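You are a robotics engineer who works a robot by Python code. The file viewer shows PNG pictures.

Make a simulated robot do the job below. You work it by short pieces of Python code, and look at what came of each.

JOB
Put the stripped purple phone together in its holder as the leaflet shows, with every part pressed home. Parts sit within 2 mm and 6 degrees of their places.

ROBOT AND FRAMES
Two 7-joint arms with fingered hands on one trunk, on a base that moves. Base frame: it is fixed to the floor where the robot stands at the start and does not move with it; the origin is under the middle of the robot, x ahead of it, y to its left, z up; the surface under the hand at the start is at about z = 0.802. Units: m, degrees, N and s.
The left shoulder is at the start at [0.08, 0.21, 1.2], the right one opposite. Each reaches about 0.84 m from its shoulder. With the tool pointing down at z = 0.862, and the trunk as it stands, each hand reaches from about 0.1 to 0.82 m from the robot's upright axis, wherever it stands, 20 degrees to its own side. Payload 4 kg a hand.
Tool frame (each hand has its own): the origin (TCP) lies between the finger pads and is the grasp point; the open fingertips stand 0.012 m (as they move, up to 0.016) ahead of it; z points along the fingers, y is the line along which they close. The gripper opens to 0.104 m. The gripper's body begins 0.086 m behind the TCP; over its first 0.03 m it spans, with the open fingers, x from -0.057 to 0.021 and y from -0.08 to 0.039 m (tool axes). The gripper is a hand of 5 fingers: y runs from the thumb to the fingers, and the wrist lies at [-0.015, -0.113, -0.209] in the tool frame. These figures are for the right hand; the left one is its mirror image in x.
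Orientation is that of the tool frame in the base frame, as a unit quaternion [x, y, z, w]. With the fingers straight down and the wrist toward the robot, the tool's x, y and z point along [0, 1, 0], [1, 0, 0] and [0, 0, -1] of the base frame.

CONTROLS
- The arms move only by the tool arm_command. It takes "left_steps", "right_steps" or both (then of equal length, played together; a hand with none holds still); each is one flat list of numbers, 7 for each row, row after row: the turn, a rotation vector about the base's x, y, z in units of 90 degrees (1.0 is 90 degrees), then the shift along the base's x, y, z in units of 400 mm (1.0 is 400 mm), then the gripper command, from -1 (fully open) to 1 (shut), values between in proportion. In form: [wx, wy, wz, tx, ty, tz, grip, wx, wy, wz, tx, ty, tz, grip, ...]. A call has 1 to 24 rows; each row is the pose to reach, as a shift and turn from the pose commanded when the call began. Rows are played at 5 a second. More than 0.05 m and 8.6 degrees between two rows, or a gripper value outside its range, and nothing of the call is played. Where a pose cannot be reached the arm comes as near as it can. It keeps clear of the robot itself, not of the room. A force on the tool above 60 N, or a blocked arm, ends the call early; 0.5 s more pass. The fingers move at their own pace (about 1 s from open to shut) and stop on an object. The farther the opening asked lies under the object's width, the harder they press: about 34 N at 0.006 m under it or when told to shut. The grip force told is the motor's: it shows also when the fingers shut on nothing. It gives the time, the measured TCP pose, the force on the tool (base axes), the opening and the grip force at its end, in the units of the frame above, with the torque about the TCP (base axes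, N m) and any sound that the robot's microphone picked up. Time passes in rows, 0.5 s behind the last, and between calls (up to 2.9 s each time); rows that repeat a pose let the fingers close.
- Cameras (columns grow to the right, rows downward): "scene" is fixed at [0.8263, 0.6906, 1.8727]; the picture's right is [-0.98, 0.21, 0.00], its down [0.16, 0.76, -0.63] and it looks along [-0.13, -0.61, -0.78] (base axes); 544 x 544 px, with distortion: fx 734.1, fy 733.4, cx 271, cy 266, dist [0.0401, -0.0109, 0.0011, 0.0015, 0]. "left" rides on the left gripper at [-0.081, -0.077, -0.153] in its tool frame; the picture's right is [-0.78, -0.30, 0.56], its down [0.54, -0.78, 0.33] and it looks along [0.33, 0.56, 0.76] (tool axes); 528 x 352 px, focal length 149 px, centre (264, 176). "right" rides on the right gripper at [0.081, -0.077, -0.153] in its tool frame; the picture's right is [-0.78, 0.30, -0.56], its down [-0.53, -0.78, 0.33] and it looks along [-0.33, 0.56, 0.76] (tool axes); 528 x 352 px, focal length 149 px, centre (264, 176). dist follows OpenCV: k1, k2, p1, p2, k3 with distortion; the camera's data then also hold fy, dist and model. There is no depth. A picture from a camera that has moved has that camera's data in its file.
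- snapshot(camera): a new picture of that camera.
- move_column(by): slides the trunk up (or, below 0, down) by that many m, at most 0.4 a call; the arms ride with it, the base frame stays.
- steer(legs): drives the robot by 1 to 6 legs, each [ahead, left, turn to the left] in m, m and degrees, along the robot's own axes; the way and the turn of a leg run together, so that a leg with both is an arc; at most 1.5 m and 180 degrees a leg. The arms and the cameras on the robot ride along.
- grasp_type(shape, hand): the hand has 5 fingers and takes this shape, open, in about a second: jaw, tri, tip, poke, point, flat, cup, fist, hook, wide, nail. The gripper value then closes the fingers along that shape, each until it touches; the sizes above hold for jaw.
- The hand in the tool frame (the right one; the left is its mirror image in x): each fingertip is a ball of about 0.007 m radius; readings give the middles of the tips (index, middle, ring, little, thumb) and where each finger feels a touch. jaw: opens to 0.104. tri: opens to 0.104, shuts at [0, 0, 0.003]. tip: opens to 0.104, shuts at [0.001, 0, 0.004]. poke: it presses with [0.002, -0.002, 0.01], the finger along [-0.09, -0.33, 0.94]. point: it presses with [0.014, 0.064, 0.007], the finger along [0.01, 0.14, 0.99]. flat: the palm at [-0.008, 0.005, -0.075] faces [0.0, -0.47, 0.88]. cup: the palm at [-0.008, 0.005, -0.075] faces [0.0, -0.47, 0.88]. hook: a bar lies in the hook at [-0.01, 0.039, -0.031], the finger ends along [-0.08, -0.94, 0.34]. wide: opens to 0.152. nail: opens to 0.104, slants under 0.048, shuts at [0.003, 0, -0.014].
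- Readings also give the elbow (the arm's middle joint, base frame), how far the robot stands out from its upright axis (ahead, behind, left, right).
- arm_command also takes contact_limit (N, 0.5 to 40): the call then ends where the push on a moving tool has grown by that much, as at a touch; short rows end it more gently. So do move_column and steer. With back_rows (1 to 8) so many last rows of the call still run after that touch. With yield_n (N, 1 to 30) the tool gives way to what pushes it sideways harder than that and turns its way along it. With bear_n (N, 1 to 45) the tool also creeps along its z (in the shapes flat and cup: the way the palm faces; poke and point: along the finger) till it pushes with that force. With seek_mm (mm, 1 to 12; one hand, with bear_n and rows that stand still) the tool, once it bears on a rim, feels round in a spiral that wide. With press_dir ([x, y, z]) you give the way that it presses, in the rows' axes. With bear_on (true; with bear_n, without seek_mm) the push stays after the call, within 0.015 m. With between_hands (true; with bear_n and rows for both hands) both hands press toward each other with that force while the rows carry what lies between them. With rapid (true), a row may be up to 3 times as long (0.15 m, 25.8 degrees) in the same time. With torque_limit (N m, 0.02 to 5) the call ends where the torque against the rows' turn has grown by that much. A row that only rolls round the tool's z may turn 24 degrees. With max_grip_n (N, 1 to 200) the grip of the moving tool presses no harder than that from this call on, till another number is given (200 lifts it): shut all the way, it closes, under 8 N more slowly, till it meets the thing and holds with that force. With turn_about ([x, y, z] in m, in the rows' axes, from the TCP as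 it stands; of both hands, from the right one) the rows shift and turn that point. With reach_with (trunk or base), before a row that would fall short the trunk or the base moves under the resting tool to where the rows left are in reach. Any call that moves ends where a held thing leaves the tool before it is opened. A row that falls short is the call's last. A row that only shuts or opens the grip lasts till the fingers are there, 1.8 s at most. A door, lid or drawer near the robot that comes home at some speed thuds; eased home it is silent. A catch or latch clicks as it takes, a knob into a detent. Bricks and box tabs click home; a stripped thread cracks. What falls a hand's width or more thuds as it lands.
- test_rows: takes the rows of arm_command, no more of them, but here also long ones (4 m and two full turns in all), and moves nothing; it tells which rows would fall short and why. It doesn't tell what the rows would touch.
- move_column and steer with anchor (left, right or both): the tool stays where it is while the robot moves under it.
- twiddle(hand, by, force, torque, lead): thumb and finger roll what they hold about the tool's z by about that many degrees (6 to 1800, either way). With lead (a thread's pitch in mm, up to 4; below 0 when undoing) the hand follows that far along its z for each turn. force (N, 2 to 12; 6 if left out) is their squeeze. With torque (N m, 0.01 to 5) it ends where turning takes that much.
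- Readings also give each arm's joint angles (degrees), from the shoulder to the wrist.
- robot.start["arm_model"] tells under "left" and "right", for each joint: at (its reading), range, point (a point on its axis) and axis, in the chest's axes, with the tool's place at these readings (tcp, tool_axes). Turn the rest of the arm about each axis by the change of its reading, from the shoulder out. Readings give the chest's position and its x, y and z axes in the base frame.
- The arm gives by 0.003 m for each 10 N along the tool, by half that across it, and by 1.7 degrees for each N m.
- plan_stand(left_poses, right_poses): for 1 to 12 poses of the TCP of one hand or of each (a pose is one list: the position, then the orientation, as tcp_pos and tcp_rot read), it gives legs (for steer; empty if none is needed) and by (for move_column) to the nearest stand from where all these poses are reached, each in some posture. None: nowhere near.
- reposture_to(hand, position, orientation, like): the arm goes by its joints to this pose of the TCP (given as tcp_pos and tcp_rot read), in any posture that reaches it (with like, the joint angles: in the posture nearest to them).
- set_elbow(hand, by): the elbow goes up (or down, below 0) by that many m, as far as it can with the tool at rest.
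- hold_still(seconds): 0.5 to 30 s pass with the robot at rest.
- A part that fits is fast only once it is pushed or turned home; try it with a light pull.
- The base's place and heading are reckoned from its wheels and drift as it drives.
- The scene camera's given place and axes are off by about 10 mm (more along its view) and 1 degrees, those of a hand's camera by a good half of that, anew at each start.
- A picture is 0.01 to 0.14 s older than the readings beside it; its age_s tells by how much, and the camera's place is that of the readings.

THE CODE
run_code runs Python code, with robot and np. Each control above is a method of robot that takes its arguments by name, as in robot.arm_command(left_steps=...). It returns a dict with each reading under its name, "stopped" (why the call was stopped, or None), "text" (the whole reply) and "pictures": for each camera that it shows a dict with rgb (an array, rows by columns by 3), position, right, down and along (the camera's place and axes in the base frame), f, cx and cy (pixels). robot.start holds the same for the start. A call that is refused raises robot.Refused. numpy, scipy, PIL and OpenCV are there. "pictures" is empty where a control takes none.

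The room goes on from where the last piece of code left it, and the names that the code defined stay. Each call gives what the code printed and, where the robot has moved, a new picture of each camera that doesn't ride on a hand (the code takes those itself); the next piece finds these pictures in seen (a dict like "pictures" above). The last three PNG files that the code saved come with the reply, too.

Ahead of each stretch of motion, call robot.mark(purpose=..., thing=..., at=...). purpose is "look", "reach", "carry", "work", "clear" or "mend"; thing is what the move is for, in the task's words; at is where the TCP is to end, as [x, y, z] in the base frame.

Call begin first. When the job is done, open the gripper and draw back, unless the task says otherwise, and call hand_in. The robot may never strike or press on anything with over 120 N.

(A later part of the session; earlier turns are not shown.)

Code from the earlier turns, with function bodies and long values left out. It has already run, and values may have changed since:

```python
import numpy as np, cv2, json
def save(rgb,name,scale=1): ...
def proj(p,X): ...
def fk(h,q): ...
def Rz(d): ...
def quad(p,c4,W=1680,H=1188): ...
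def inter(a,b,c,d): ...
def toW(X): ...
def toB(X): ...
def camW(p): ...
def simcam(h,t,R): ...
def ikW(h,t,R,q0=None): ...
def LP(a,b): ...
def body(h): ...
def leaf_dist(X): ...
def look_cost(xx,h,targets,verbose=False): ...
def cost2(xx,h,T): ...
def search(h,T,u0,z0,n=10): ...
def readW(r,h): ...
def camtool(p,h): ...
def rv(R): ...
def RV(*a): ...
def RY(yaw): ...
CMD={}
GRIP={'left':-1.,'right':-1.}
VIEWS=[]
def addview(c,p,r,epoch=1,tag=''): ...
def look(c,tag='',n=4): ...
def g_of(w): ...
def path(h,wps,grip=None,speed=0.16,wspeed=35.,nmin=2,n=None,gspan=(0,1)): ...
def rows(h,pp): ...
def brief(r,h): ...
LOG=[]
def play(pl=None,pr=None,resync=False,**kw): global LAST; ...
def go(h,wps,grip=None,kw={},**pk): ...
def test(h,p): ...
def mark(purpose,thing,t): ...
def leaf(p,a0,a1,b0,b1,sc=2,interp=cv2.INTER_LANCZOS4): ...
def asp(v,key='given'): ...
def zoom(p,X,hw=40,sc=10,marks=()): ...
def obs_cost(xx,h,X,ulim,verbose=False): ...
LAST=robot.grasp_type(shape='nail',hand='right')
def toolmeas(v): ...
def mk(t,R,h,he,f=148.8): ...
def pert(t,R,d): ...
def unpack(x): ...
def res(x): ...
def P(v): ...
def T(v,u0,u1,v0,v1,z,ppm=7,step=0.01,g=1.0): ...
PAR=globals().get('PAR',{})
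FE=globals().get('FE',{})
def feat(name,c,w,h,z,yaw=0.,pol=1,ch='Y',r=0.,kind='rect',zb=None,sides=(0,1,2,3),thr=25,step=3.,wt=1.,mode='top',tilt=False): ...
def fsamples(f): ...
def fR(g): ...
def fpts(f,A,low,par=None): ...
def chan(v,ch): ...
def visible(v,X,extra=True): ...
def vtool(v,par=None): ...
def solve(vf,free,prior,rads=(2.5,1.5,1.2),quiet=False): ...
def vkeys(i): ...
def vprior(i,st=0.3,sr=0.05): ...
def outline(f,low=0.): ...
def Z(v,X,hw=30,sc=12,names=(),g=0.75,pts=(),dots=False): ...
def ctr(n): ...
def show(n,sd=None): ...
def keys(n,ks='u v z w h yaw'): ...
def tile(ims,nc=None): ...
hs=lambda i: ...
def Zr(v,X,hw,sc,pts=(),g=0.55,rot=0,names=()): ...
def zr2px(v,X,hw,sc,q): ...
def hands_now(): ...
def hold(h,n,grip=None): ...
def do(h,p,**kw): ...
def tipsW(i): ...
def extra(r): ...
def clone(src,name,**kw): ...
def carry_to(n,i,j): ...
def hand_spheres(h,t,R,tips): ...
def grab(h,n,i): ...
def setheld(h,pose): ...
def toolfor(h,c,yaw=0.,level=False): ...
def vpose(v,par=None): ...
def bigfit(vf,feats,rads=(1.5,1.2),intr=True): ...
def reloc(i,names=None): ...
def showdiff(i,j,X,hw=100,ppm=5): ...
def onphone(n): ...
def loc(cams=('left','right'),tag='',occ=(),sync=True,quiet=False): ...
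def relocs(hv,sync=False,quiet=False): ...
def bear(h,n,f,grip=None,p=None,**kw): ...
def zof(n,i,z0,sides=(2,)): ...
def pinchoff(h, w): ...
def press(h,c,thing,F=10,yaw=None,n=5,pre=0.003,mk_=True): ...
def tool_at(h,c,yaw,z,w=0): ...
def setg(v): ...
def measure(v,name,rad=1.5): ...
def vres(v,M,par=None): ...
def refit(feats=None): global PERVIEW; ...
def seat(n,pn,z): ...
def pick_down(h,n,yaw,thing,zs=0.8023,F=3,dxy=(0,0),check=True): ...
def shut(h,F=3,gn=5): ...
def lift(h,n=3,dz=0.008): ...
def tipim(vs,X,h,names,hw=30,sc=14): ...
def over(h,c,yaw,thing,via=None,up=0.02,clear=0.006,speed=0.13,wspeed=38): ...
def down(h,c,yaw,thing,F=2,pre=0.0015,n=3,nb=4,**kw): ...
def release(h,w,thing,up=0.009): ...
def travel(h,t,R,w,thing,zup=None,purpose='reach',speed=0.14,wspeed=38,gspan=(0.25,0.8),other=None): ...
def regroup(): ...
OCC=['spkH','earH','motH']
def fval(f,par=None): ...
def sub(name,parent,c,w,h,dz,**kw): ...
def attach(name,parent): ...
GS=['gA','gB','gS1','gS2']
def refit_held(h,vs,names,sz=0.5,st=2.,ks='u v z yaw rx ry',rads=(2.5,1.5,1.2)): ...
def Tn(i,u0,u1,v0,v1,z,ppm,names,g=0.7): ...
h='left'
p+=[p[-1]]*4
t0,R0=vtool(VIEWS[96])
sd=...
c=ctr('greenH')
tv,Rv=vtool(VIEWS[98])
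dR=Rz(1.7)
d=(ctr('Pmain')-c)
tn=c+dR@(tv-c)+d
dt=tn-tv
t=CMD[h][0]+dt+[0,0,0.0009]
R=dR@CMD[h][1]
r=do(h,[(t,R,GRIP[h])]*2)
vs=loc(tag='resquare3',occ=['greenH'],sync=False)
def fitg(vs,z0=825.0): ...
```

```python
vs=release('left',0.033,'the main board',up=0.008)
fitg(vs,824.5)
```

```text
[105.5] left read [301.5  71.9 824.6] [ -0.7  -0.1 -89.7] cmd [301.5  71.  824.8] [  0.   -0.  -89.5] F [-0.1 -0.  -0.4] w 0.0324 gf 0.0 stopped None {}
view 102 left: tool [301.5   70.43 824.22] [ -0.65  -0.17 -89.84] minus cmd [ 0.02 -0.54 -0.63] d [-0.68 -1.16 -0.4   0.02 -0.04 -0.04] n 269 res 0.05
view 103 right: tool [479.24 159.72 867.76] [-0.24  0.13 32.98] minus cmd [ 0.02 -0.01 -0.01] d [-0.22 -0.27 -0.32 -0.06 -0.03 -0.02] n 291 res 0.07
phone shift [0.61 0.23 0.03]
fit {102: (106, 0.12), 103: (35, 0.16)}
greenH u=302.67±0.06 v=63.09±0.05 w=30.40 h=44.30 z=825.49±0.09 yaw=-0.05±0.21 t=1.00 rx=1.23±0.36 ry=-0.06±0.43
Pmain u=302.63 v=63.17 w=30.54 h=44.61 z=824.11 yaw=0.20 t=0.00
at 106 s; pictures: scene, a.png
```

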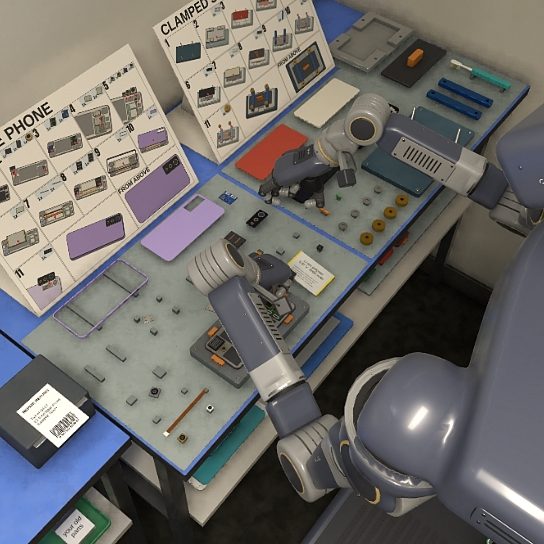

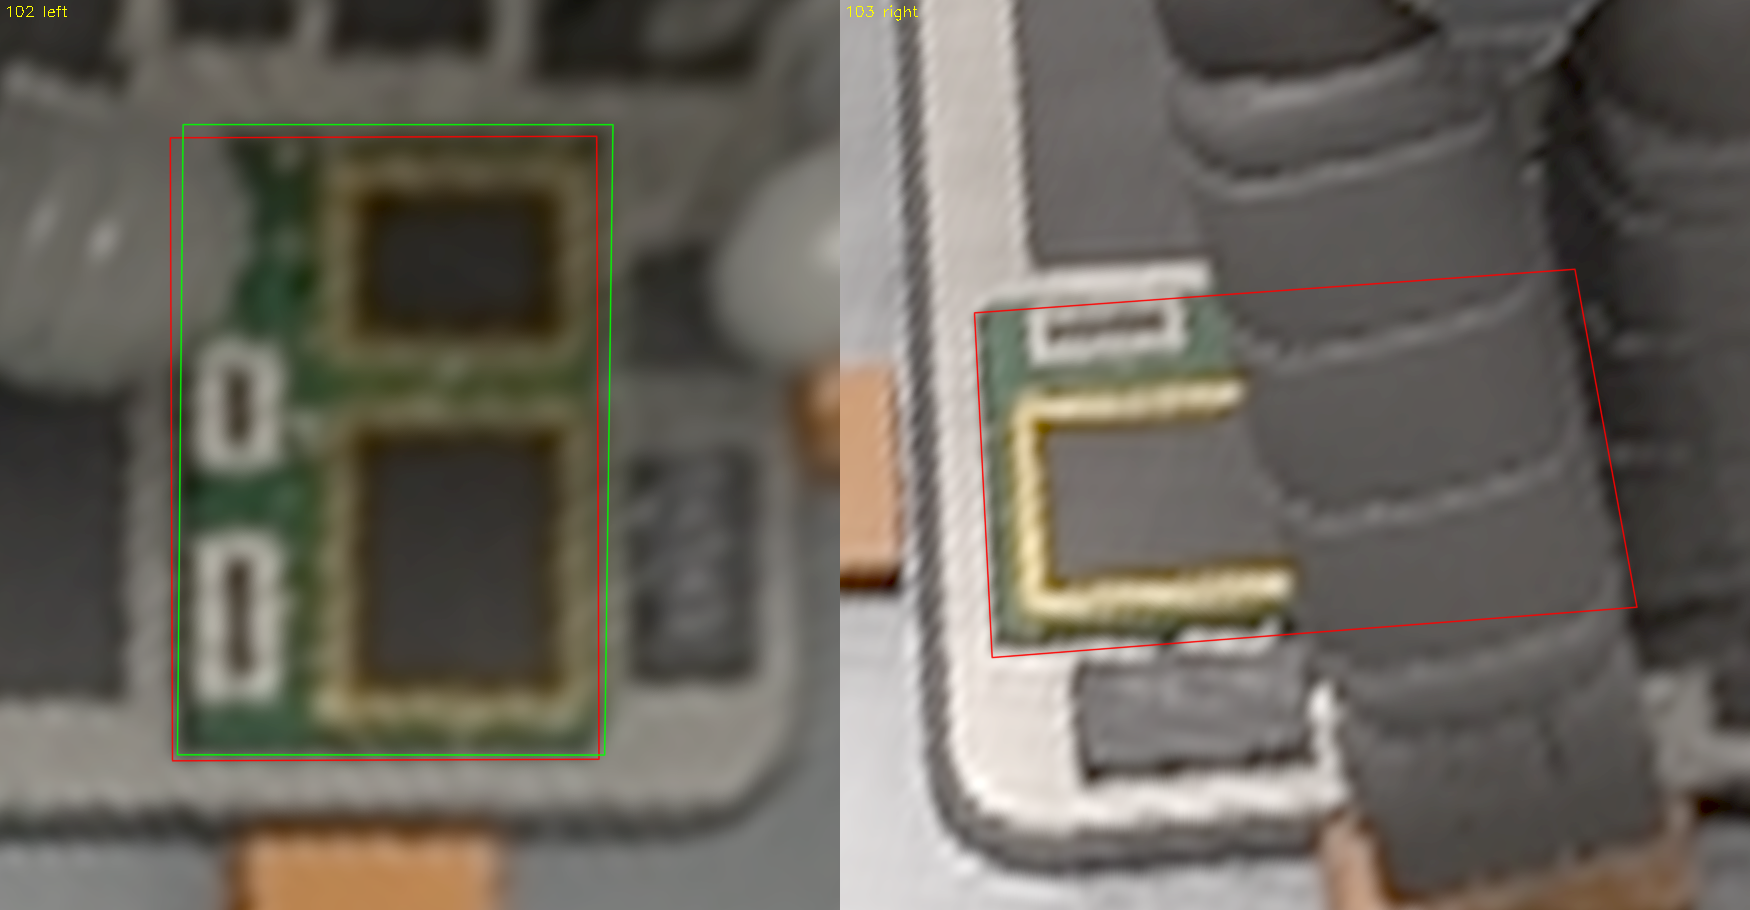

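```python
c=ctr('greenH')+[0.001,0.001,0.0009]
r=press('left',c,'the main board',12)
extra(r); print(r['text'][-900:])
vs=loc(tag='pressed',occ=['greenH'],sync=False); fitg(vs,825)
```

```text
[107.4] left read [303.8  67.8 821.2] [ -0.7  -0.1 -89.9] cmd [302.7  68.1 822.1] [ -0.6  -0.2 -89.8] F [ 0.1 -0.2 -0.6] w 0.0005 gf 0.0 stopped None {}
[108.9] left read [303.5  68.7 817.8] [ -0.2  -0.5 -89.9] cmd [302.7  68.1 822.1] [ -0.6  -0.2 -89.8] F [ 1.2 -0.8 11.4] w 0.0002 gf 5.3 stopped None {'left_mean force': [-1.02, -0.53, 8.15], 'left_touch': [[-0.0048, 0.0026, -0.01], None, None, None, None], 'right_mean force': [0.01, 0.18, -0.03], 'heard': 'snap'}
   left_mean force: [-1.02, -0.53, 8.15] | left_touch: [[-0.0048, 0.0026, -0.01], -, -, -, -] | right_mean force: [0.01, 0.18, -0.03] | heard: snap
3.6]
left_elbow: [0.655, 0.3233, 0.9249]
right_tcp_pos: [0.5815, -0.189, 0.8675]
right_tcp_rot: [0.799, 0.601, 0.0, -0.002]
right_wrist_force: [0.2, 0.3, -0.7]
right_mean force: [0.01, 0.18, -0.03]
right_moment: [0.01, -0.01, -0.01]
right_gripper_width: 0.0424
right_gripper_force: 0.1
right_shape: nail
right_fingertips: [[0.002, 0.0281, -0.0134], [-0.0083, -0.0045, -0.0466], [-0.0248, -0.0069, -0.0546], [-0.0358, -0.009, -0.062], [0.0016, -0.0288, -0.0148]]
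right_joint angles: [57.3, 43.9, -66.4, 90.4, 52.6, -71.2, -17.8]
right_elbow: [0.2269, -0.0273, 0.9776]
left joints allow a turn about the tool's z of: [130.0, -230.0]
trunk travel left (down, up): [-0.575, 0.265]
robot x, y, heading: [0.4027, 0.3617, -49.1]
stands out: [0.59, 0.27, 0.293, 0.462]
chest position: [0.4095, 0.3599, 1.2]
chest axes: [[0.6536, -0.7569, -0.0013], [0.7569, 0.6536, 0.001], [0.0001, -0.0016, 1.0]]
heard: snap
view 104 left: tool [304.08  68.44 815.87] [-8.00e-02 -4.10e-01 -8.99e+01] minus cmd [1.42 0.36 3.27] d [ 0.5  -0.03 -0.92  0.02 -0.03 -0.02] n 237 res 0.06
view 105 right: tool [479.17 159.2  867.84] [-0.2   0.13 32.97] minus cmd [-0.07 -0.52  0.07] d [-0.27 -0.29 -0.32 -0.02 -0.02 -0.03] n 248 res 0.06
phone shift [0.22 0.28 0.04]
fit {104: (61, 0.13), 105: (31, 0.16)}
greenH u=302.16±0.09 v=63.12±0.05 w=30.40 h=44.30 z=824.14±0.14 yaw=-0.10±0.26 t=1.00 rx=-0.22±0.52 ry=-0.37±0.54
Pmain u=302.24 v=63.23 w=30.54 h=44.61 z=824.11 yaw=0.21 t=0.00
at 109 s; pictures: scene, a.png
```

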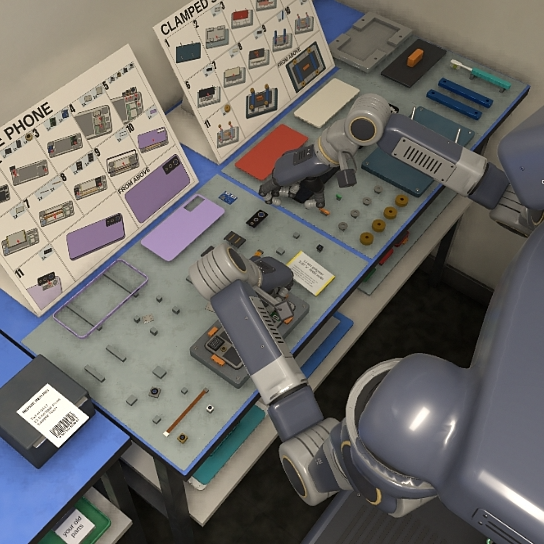

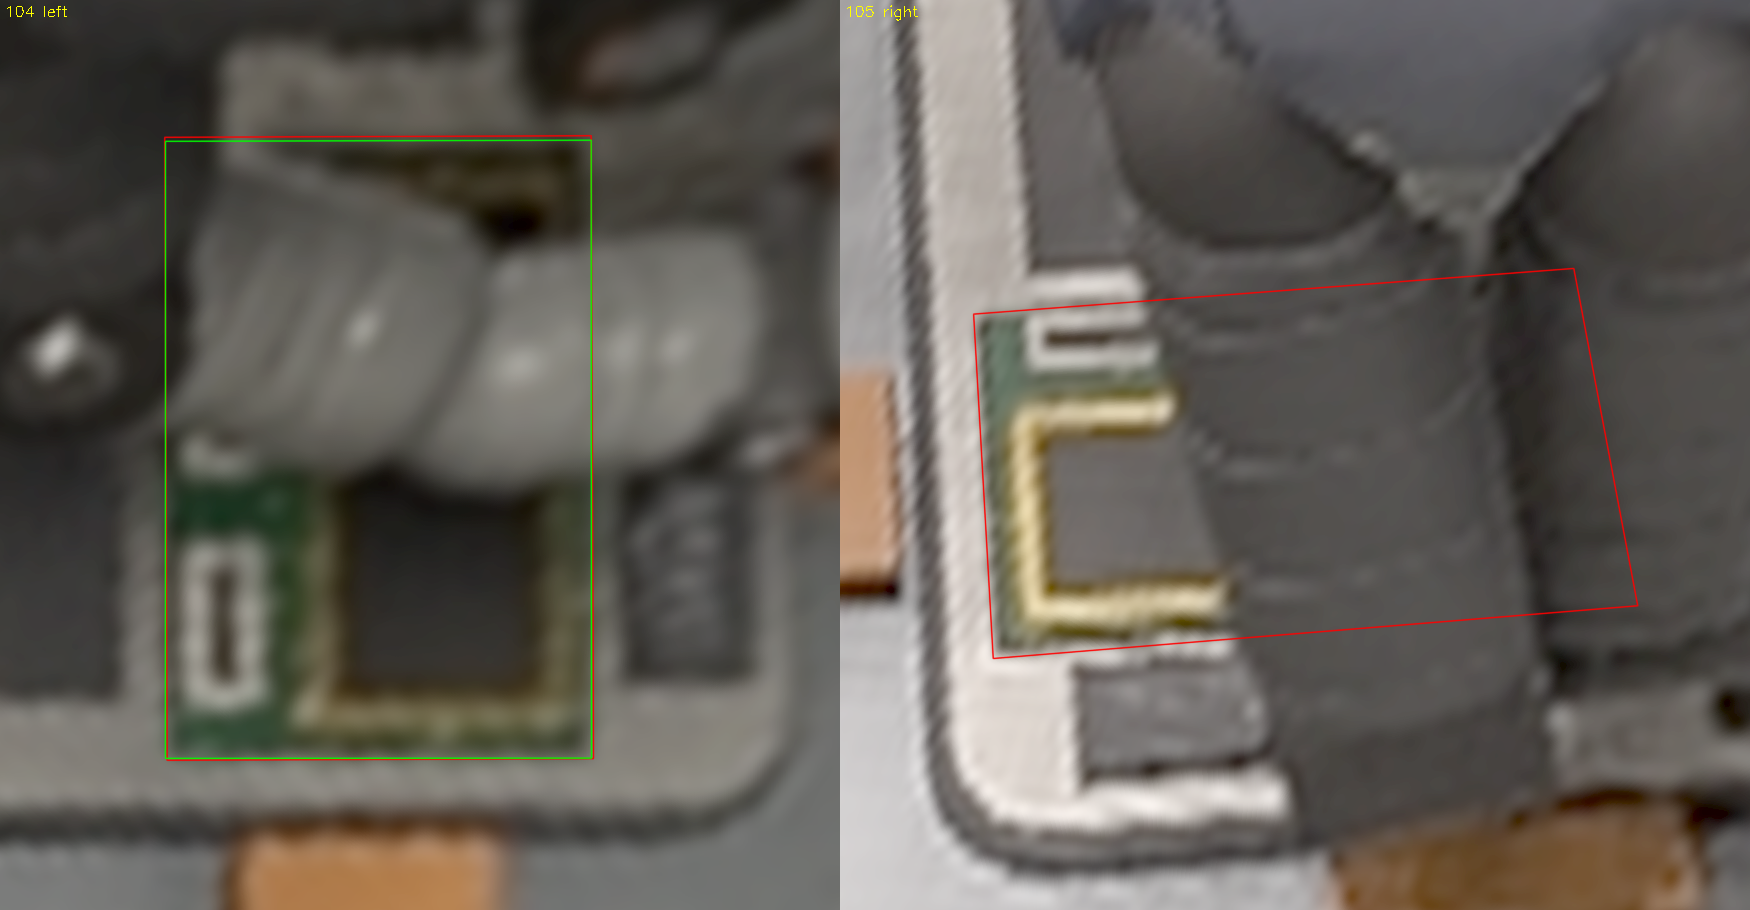

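```python
print([(round(l.get('time',l.get('t',0)),1) if isinstance(l.get('time',0),(int,float)) else 0,l['heard']) for l in LOG if l.get('heard')], list(LOG[-1].keys())[:6])
seat('greenH','Pmain',824.15); PAR['greenH.yaw']=PAR[FE['Pmain']['k']['yaw']]
for n in GS: attach(n,'greenH')
OCC.append('greenH'); show('greenH'); show('gA'); show('gB')
for n in ['spk','spkH','ear','earH','mot','motH','green']: show(n)
print([(i,VIEWS[i]['cam'],VIEWS[i].get('tag')) for i in range(len(VIEWS))])
save(leaf(P(VIEWS[0]),0,1700,0,1200,1),'a.png')
```

```text
[(108.9, 'snap')] ['stopped', 'text', 'time', 'left_tcp_pos', 'left_tcp_rot', 'left_wrist_force']
greenH u=302.24 v=63.23 w=30.40 h=44.30 z=824.15 yaw=0.21 t=1.00
gA u=306.11 v=75.25 w=14.87 h=10.87 z=825.00 yaw=0.21 t=0.00
gB u=306.23 v=54.26 w=14.92 h=18.97 z=825.01 yaw=0.21 t=0.00
spk u=235.25 v=242.37 w=24.00 h=19.00 z=805.59 yaw=4.40 t=3.20
spkH u=186.09 v=96.30 w=24.00 h=19.00 z=826.71 yaw=0.11 t=3.20
ear u=108.17 v=185.44 w=16.04 h=9.18 z=805.83 yaw=12.04 t=3.26
earH u=324.08 v=54.31 w=16.04 h=9.18 z=825.86 yaw=90.21 t=3.26
mot u=94.17 v=86.22 w=9.56 h=9.56 z=813.21 yaw=0.00 t=2.18
motH u=186.22 v=79.78 w=9.60 h=9.60 z=825.70 yaw=0.04 t=2.20
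green u=152.39 v=173.13 w=30.40 h=44.30 z=803.59 yaw=-0.14 t=1.00
[(0, 'scene', 'start'), (1, 'left', 'start'), (2, 'right', 'start'), (3, 'scene', 'stand'), (4, 'left', 'stand'), (5, 'right', 'stand'), (6, 'left', 'leafA'), (7, 'left', 'spk_hover'), (8, 'right', 'ready'), (9, 'scene', ''), (10, 'left', 'spk_down'), (11, 'right', 'spk_down'), (12, 'scene', ''), (13, 'left', 'spk_hover2'), (14, 'right', 'spk_hover2'), (15, 'left', 'spk_down'), (16, 'right', 'spk_down'), (17, 'left', 'spk_shut'), (18, 'right', 'spk_shut'), (19, 'left', 'spk_lift'), (20, 'right', 'spk_lift'), (21, 'left', 'spk_over'), (22, 'right', 'spk_over'), (23, 'left', 'spk_touch'), (24, 'right', 'spk_touch'), (25, 'left', 'spk_rel'), (26, 'right', 'spk_rel'), (27, 'left', 'spk_press'), (28, 'right', 'spk_press'), (29, 'left', 'spk_press2'), (30, 'right', 'spk_press2'), (31, 'left', 'spk_after'), (32, 'right', 'spk_after'), (33, 'scene', ''), (34, 'left', 'pull0'), (35, 'right', 'pull0'), (36, 'left', 'pull1'), (37, 'right', 'pull1'), (38, 'left', 'spk_rel2'), (39, 'right', 'spk_rel2'), (40, 'left', 'spk_after2'), (41, 'right', 'spk_after2'), (42, 'left', 'pull0'), (43, 'right', 'pull0'), (44, 'left', 'pull'), (45, 'right', 'pull'), (46, 'left', 'pull'), (47, 'right', 'pull'), (48, 'left', 'pull'), (49, 'right', 'pull'), (50, 'left', 'spk_rel3'), (51, 'right', 'spk_rel3'), (52, 'left', 'ear_hover'), (53, 'right', 'ear_hover'), (54, 'left', 'ear_down'), (55, 'right', 'ear_down'), (56, 'left', 'ear_down'), (57, 'right', 'ear_down'), (58, 'left', 'ear_shut'), (59, 'right', 'ear_shut'), (60, 'left', 'ear_lift'), (61, 'right', 'ear_lift'), (62, 'left', 'over'), (63, 'right', 'over'), (64, 'left', 'touch'), (65, 'right', 'touch'), (66, 'left', 'released'), (67, 'right', 'released'), (68, 'left', 'mot_hover'),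 (69, 'right', 'mot_hover'), (70, 'left', 'mot_down'), (71, 'right', 'mot_down'), (72, 'left', 'mot_shut'), (73, 'right', 'mot_shut'), (74, 'left', 'mot_lift'), (75, 'right', 'mot_lift'), (76, 'left', 'over'), (77, 'right', 'over'), (78, 'left', 'touch'), (79, 'right', 'touch'), (80, 'left', 'released'), (81, 'right', 'released'), (82, 'left', 'green_hover'), (83, 'right', 'green_hover'), (84, 'left', 'green_down'), (85, 'right', 'green_down'), (86, 'left', 'green_shut'), (87, 'right', 'green_shut'), (88, 'left', 'green_lift'), (89, 'right', 'green_lift'), (90, 'left', 'over'), (91, 'right', 'over'), (92, 'left', 'touch'), (93, 'right', 'touch'), (94, 'left', 'released'), (95, 'right', 'released'), (96, 'left', 'resquare'), (97, 'right', 'resquare'), (98, 'left', 'resquare2'), (99, 'right', 'resquare2'), (100, 'left', 'resquare3'), (101, 'right', 'resquare3'), (102, 'left', 'released'), (103, 'right', 'released'), (104, 'left', 'pressed'), (105, 'right', 'pressed')]
at 109 s; pictures: a.png
```

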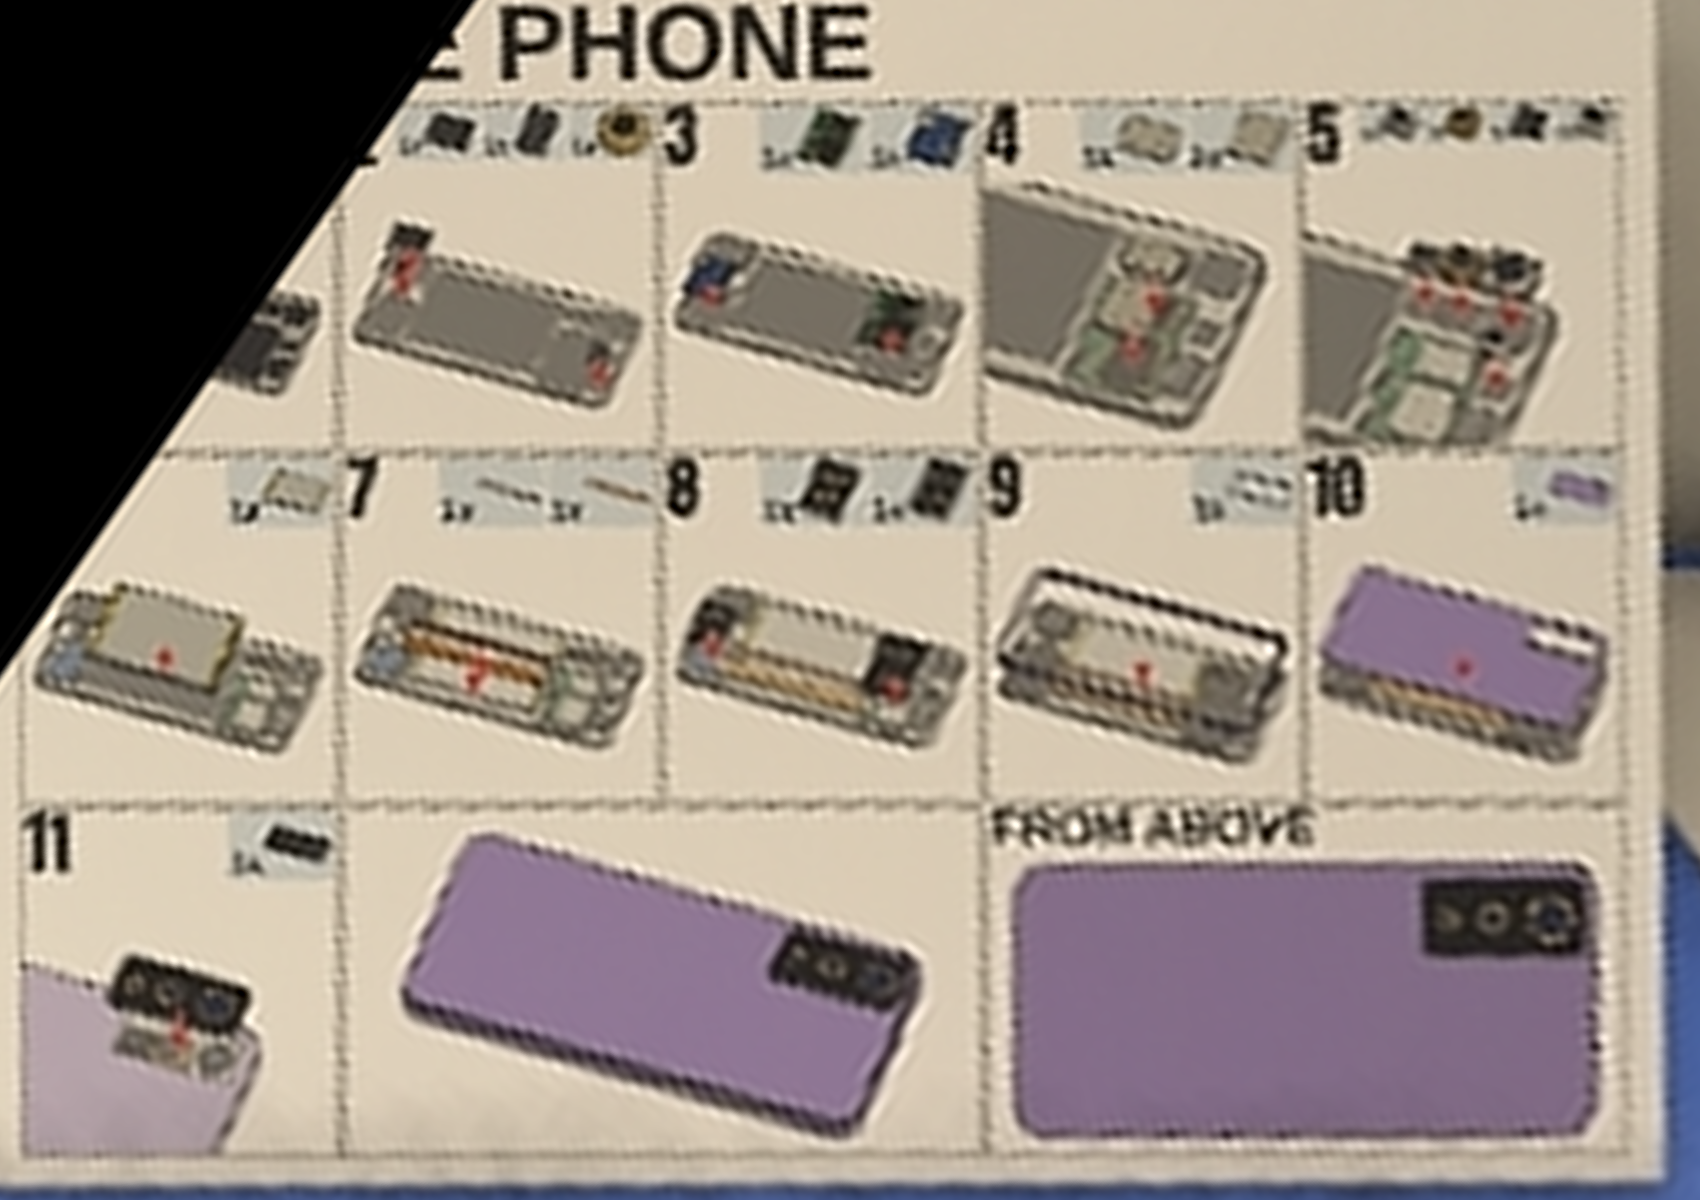

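```python
for n in ['PcS','PcM','PcL','Pfront','Pblue','Pbat','blue']: show(n)
save(tile([T(VIEWS[i],.10,.30,.13,.28,.804,4.6,g=0.7) for i in (82,88,7,13)],2),'a.png')
save(tile([T(VIEWS[i],.42,.52,.26,.36,.8035,6,g=0.7) for i in (5,8,105)]),'b.png')
save(tile([P(VIEWS[104])['rgb'],P(VIEWS[105])['rgb']]),'c.png',1.7)
```

```text
PcS u=291.54 v=97.18 w=10.42 h=10.64 z=824.11 yaw=0.21 t=0.00
PcM u=304.18 v=97.22 w=12.44 h=12.61 z=824.11 yaw=0.21 t=0.00
PcL u=320.63 v=97.28 w=16.58 h=16.64 z=824.11 yaw=0.21 t=0.00
Pfront u=324.03 v=73.32 w=9.58 h=9.66 z=824.11 yaw=0.21 t=0.00
Pblue u=186.30 v=57.31 w=24.76 h=31.63 z=824.11 yaw=0.21 t=0.00
Pbat u=242.68 v=73.98 w=82.66 h=58.60 z=824.11 yaw=0.21 t=0.00
blue u=464.90 v=305.59 w=21.41 h=30.59 z=803.65 yaw=0.55 t=0.00
at 109 s; pictures: a.png, b.png, c.png
```

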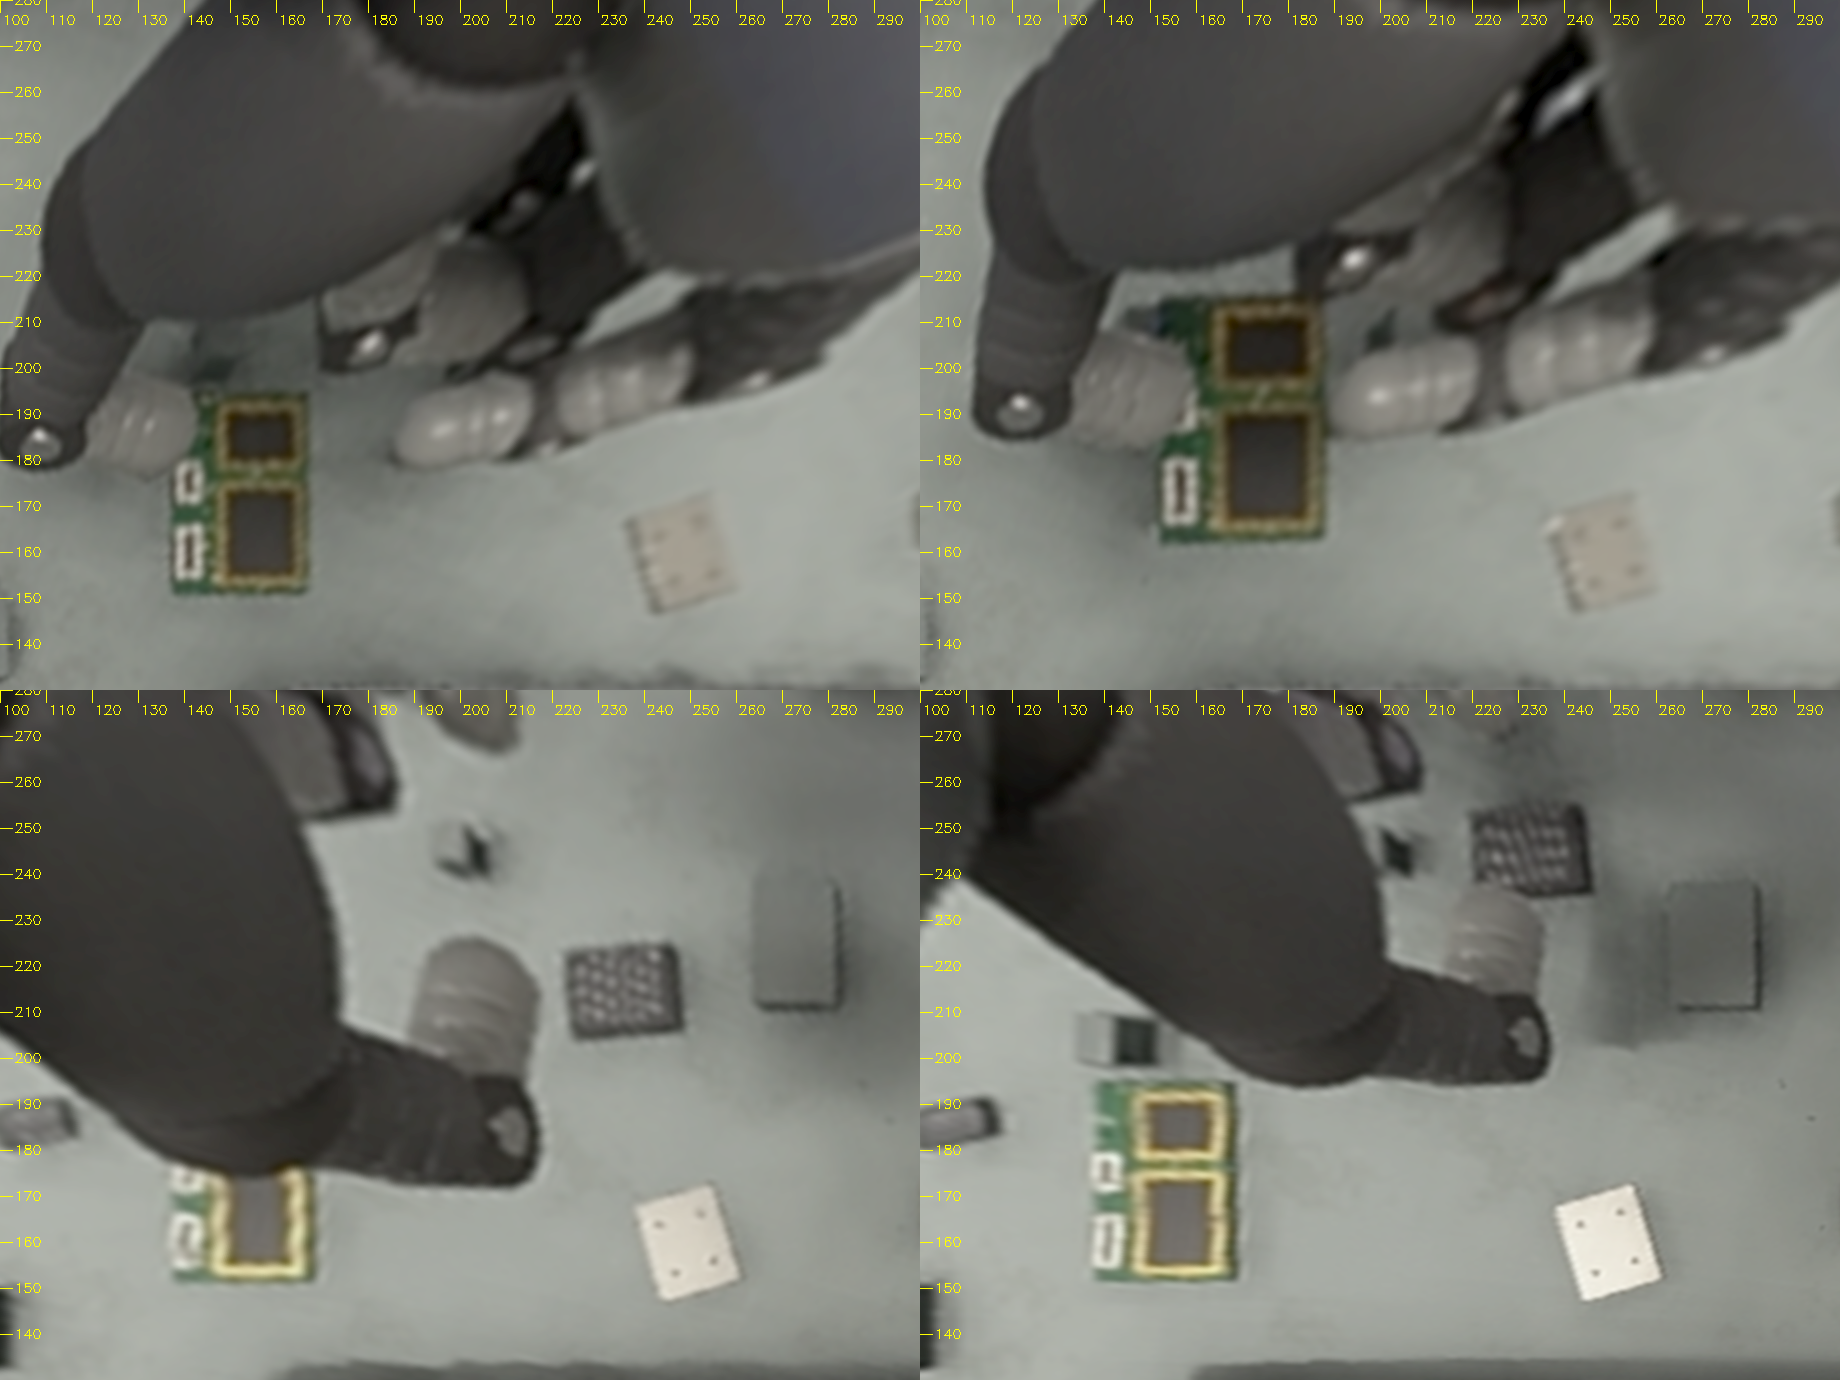

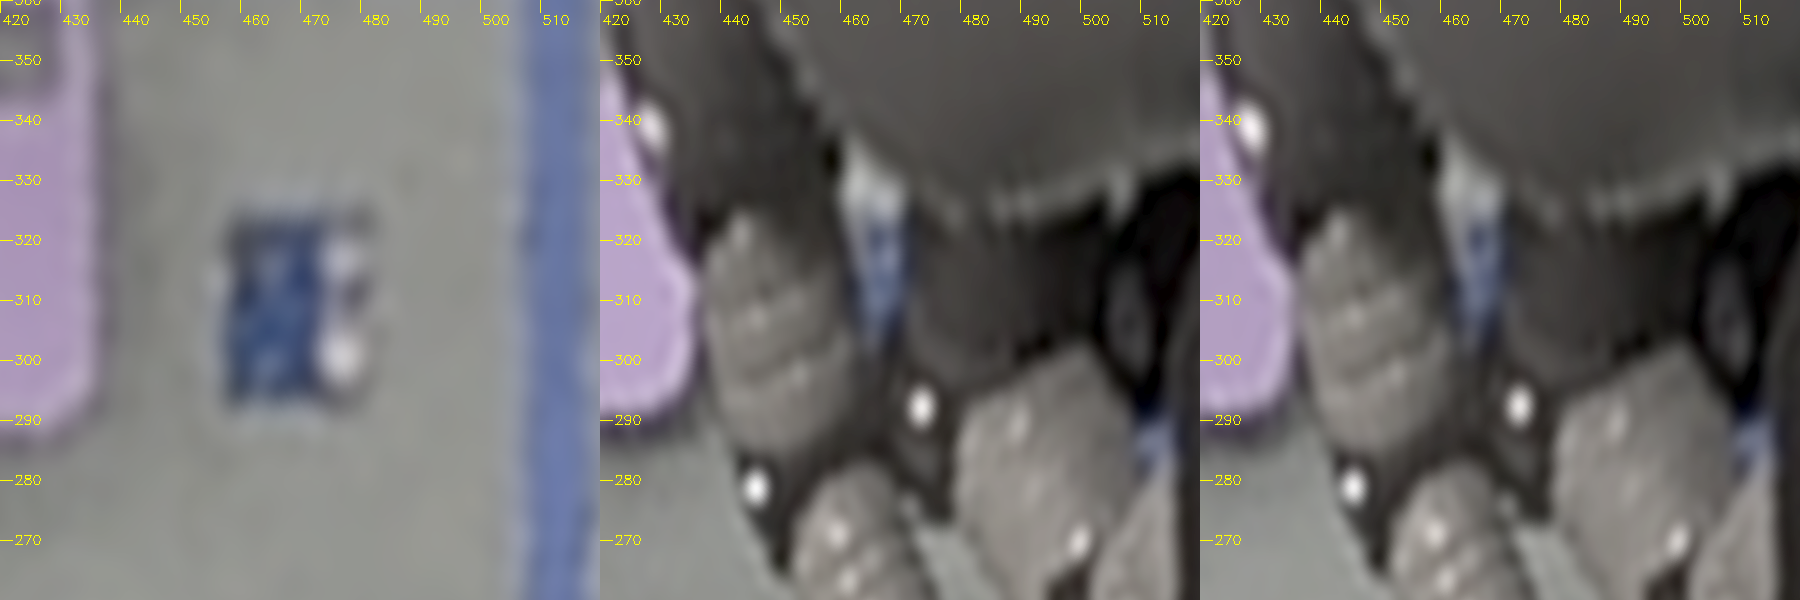

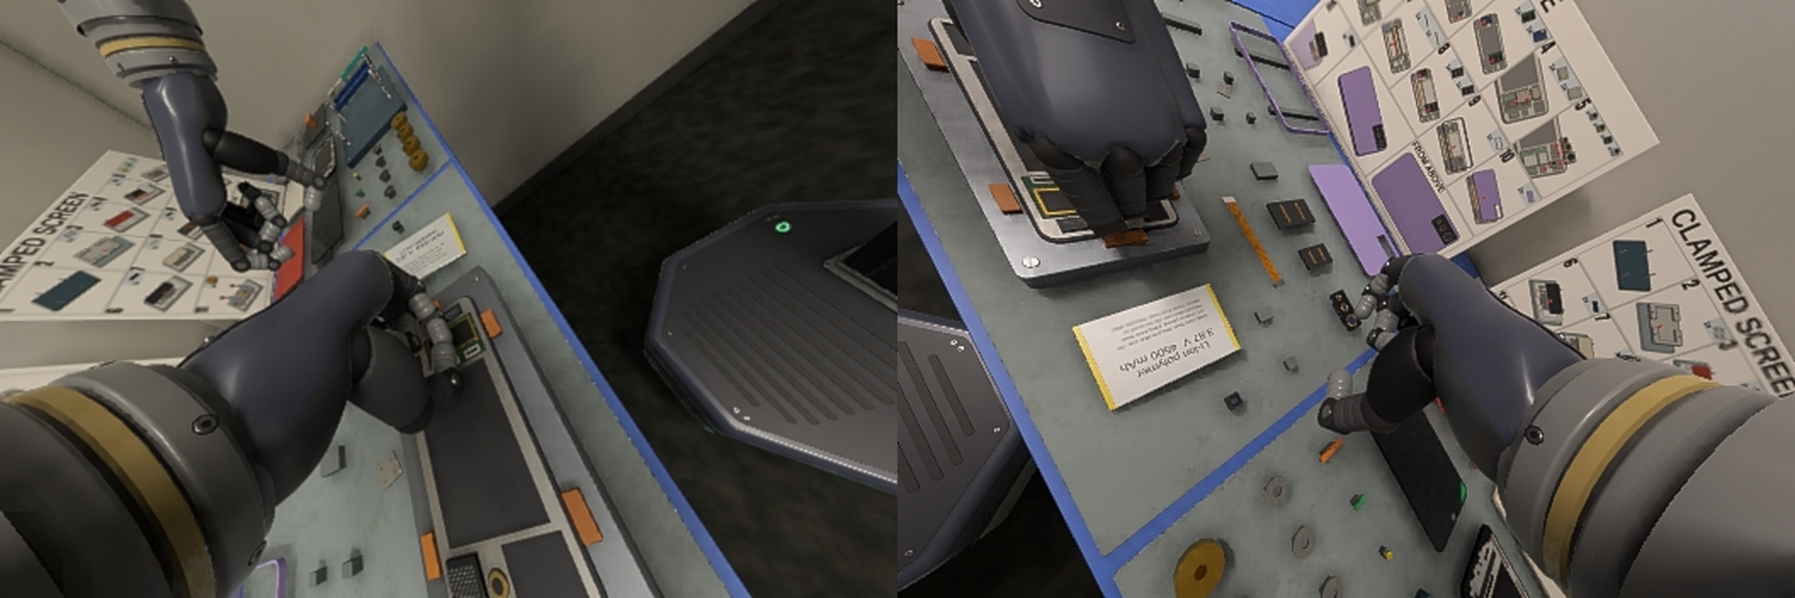

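```python
X=np.array([.160,.230,.804])
sc=[]
for v in VIEWS:
    if 'pose' not in v: continue
    p=v['pose']; q=proj(p,X)[0]; H_,W_=v['rgb'].shape[:2] if 'rgb' in v else (352,528)
    if 0<q[0]<W_ and 0<q[1]<H_ and (X-p['position'])@p['along']>0:
        J=np.stack([proj(p,X+0.001*k)[0]-q for k in np.eye(3)[:2]],1); s=np.sqrt(abs(np.linalg.det(J)))
        sc.append((v['id'],v['cam'][0],round(s,2)))
print(sc)
save(tile([T(VIEWS[i],.12,.22,.19,.27,.804,4.6,g=0.7) for i in (0,4,5,105,52,60,68,74,21,62,76,90)],4),'a.png')
```

```text
[(0, 's', np.float64(0.52)), (3, 's', np.float64(0.52)), (4, 'l', np.float64(0.37)), (5, 'r', np.float64(0.42)), (7, 'l', np.float64(0.51)), (8, 'r', np.float64(0.44)), (9, 's', np.float64(0.52)), (10, 'l', np.float64(0.55)), (11, 'r', np.float64(0.44)), (12, 's', np.float64(0.52)), (13, 'l', np.float64(0.61)), (14, 'r', np.float64(0.44)), (15, 'l', np.float64(0.64)), (16, 'r', np.float64(0.44)), (17, 'l', np.float64(0.64)), (18, 'r', np.float64(0.44)), (19, 'l', np.float64(0.59)), (20, 'r', np.float64(0.44)), (21, 'l', np.float64(0.41)), (22, 'r', np.float64(0.44)), (23, 'l', np.float64(0.42)), (24, 'r', np.float64(0.44)), (25, 'l', np.float64(0.42)), (26, 'r', np.float64(0.44)), (27, 'l', np.float64(0.41)), (28, 'r', np.float64(0.44)), (29, 'l', np.float64(0.41)), (30, 'r', np.float64(0.43)), (31, 'l', np.float64(0.41)), (32, 'r', np.float64(0.44)), (33, 's', np.float64(0.52)), (34, 'l', np.float64(0.41)), (35, 'r', np.float64(0.44)), (36, 'l', np.float64(0.41)), (37, 'r', np.float64(0.44)), (38, 'l', np.float64(0.41)), (39, 'r', np.float64(0.44)), (40, 'l', np.float64(0.41)), (41, 'r', np.float64(0.44)), (42, 'l', np.float64(0.41)), (43, 'r', np.float64(0.44)), (44, 'l', np.float64(0.41)), (45, 'r', np.float64(0.44)), (46, 'l', np.float64(0.41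)), (47, 'r', np.float64(0.44)), (48, 'l', np.float64(0.41)), (49, 'r', np.float64(0.44)), (50, 'l', np.float64(0.41)), (51, 'r', np.float64(0.44)), (52, 'l', np.float64(0.53)), (53, 'r', np.float64(0.44)), (54, 'l', np.float64(0.53)), (55, 'r', np.float64(0.44)), (56, 'l', np.float64(0.54)), (57, 'r', np.float64(0.44)), (58, 'l', np.float64(0.54)), (59, 'r', np.float64(0.44)), (60, 'l', np.float64(0.52)), (61, 'r', np.float64(0.44)), (62, 'l', np.float64(0.3)), (63, 'r', np.float64(0.44)), (64, 'l', np.float64(0.3)), (65, 'r', np.float64(0.44)), (66, 'l', np.float64(0.3)), (67, 'r', np.float64(0.44)), (68, 'l', np.float64(0.42)), (69, 'r', np.float64(0.44)), (70, 'l', np.float64(0.42)), (71, 'r', np.float64(0.44)), (72, 'l', np.float64(0.42)), (73, 'r', np.float64(0.44)), (74, 'l', np.float64(0.4)), (75, 'r', np.float64(0.44)), (76, 'l', np.float64(0.55)), (77, 'r', np.float64(0.44)), (78, 'l', np.float64(0.55)), (79, 'r', np.float64(0.44)), (80, 'l', np.float64(0.54)), (81, 'r', np.float64(0.44)), (82, 'l', np.float64(0.61)), (83, 'r', np.float64(0.44)), (84, 'l', np.float64(0.63)), (85, 'r', np.float64(0.44)), (86, 'l', np.float64(0.63)), (87, 'r', np.float64(0.44)), (88, 'l', np.float64(0.59)), (89, 'r', np.float64(0.44)), (91, 'r', np.float64(0.44)), (93, 'r', np.float64(0.44)), (95, 'r', np.float64(0.44)), (97, 'r', np.float64(0.44)), (99, 'r', np.float64(0.44)), (101, 'r', np.float64(0.44)), (103, 'r', np.float64(0.44)), (105, 'r', np.float64(0.44))]
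at 109 s; pictures: a.png
```

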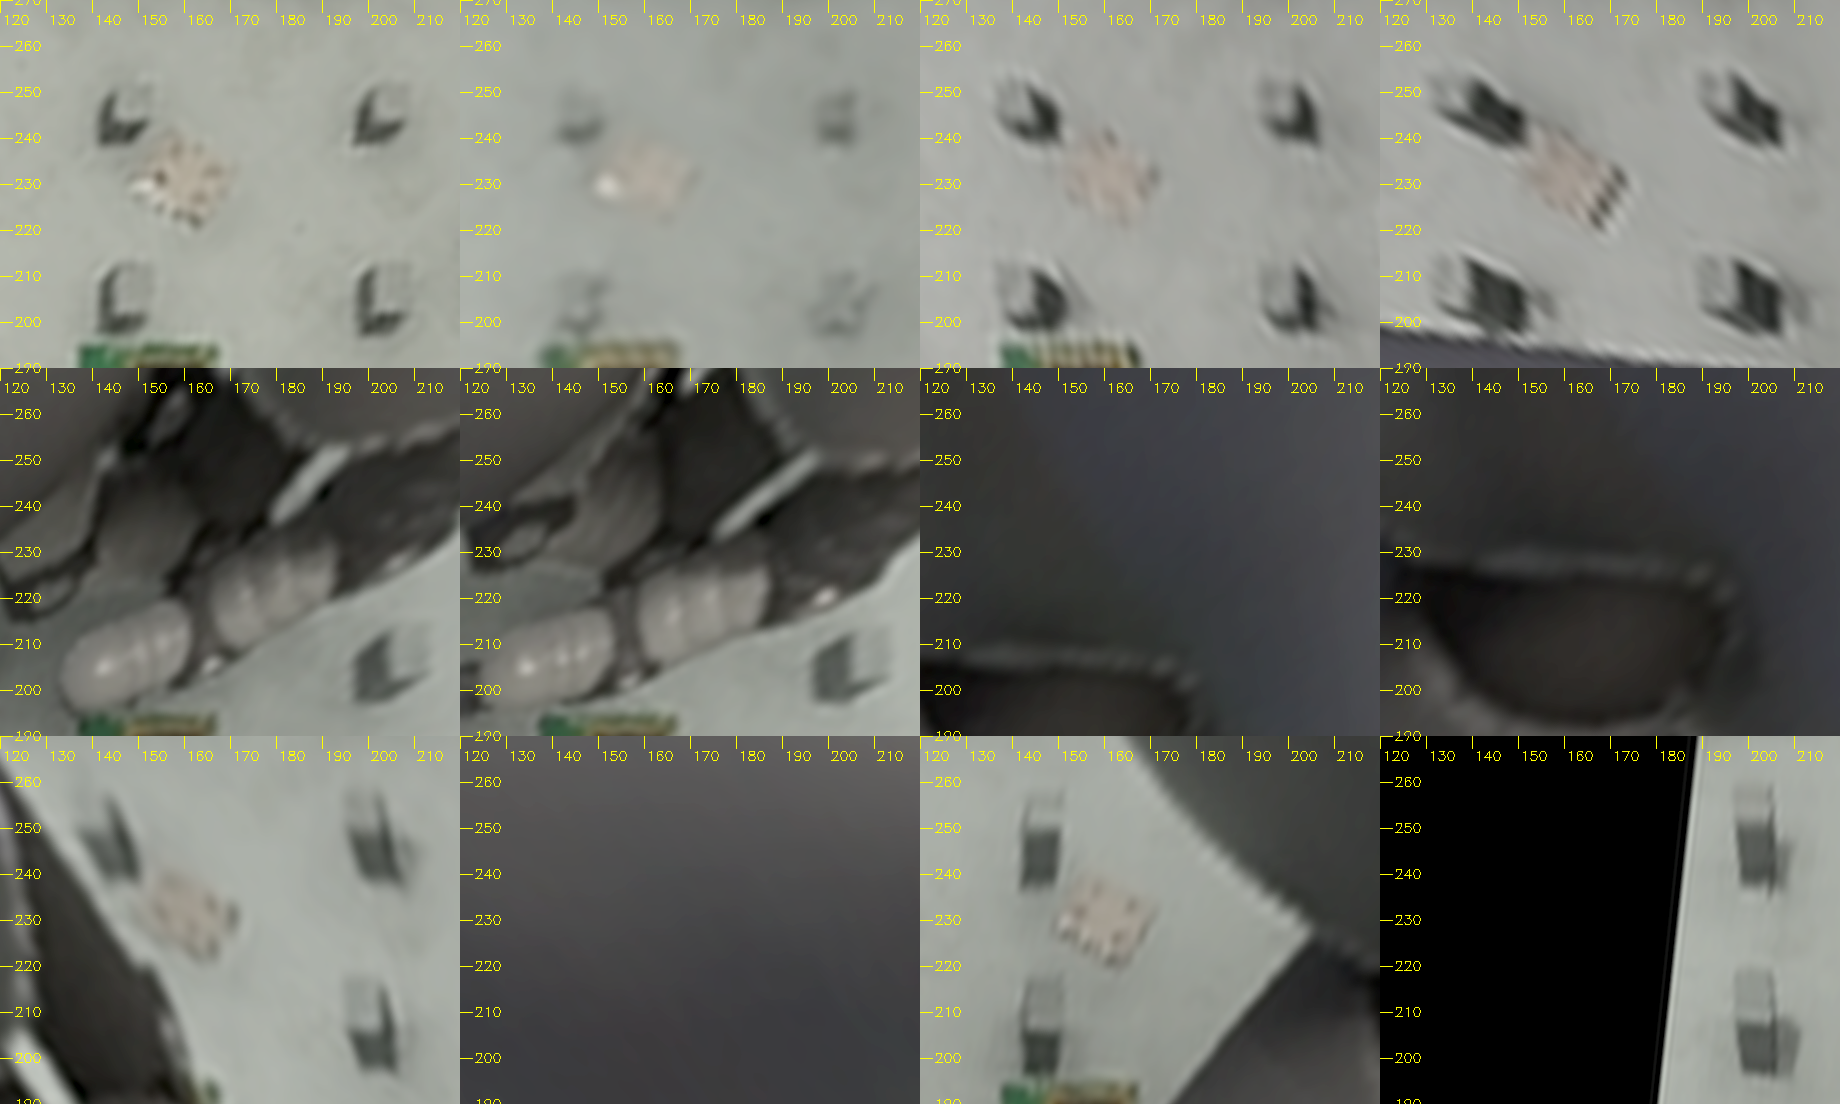

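```python
def toolview(i,hj,axis,sc=10,hw=55,c=(0,-5,-30),pts=()):
    v=VIEWS[i]; t,R=vtool(VIEWS[hj]); X=t+R@(np.array(c)/1000)
    return Zr(i,X,hw,sc,[(t+R@(np.array(p[:3])/1000),p[3]/1000) for p in pts],g=0.5)
tp=VIEWS[105]['tips']; print(np.round(np.array(tp)*1000,1))
pts=[(*(np.array(tp[0])*1000),7),(*(np.array(tp[4])*1000),7),(1.6,-52,-22,8),(2,50,-22,8)]
save(tile([toolview(104,105,0,7,65,pts=pts),toolview(105,105,0,7,65,pts=pts)]),'a.png')
tp=VIEWS[13]['tips']; print(np.round(np.array(tp)*1000,1))
pts=[(*(np.array(tp[0])*1000),7),(*(np.array(tp[4])*1000),7),(-1.6,-45,-22,8),(-2,44,-22,8)]
save(tile([toolview(13,13,0,7,65,pts=pts),toolview(14,13,0,7,65,pts=pts)]),'b.png')
```

```text
[[  2.   28.1 -13.4]
 [ -8.3  -4.5 -46.6]
 [-24.8  -6.9 -54.6]
 [-35.8  -9.  -62. ]
 [  1.6 -28.8 -14.8]]
[[ -2.9  22.2 -14. ]
 [  9.1  -4.6 -46.8]
 [ 25.3  -6.7 -54.4]
 [ 37.1  -9.1 -61.7]
 [ -1.5 -23.5 -14.7]]
at 109 s; pictures: a.png, b.png
```

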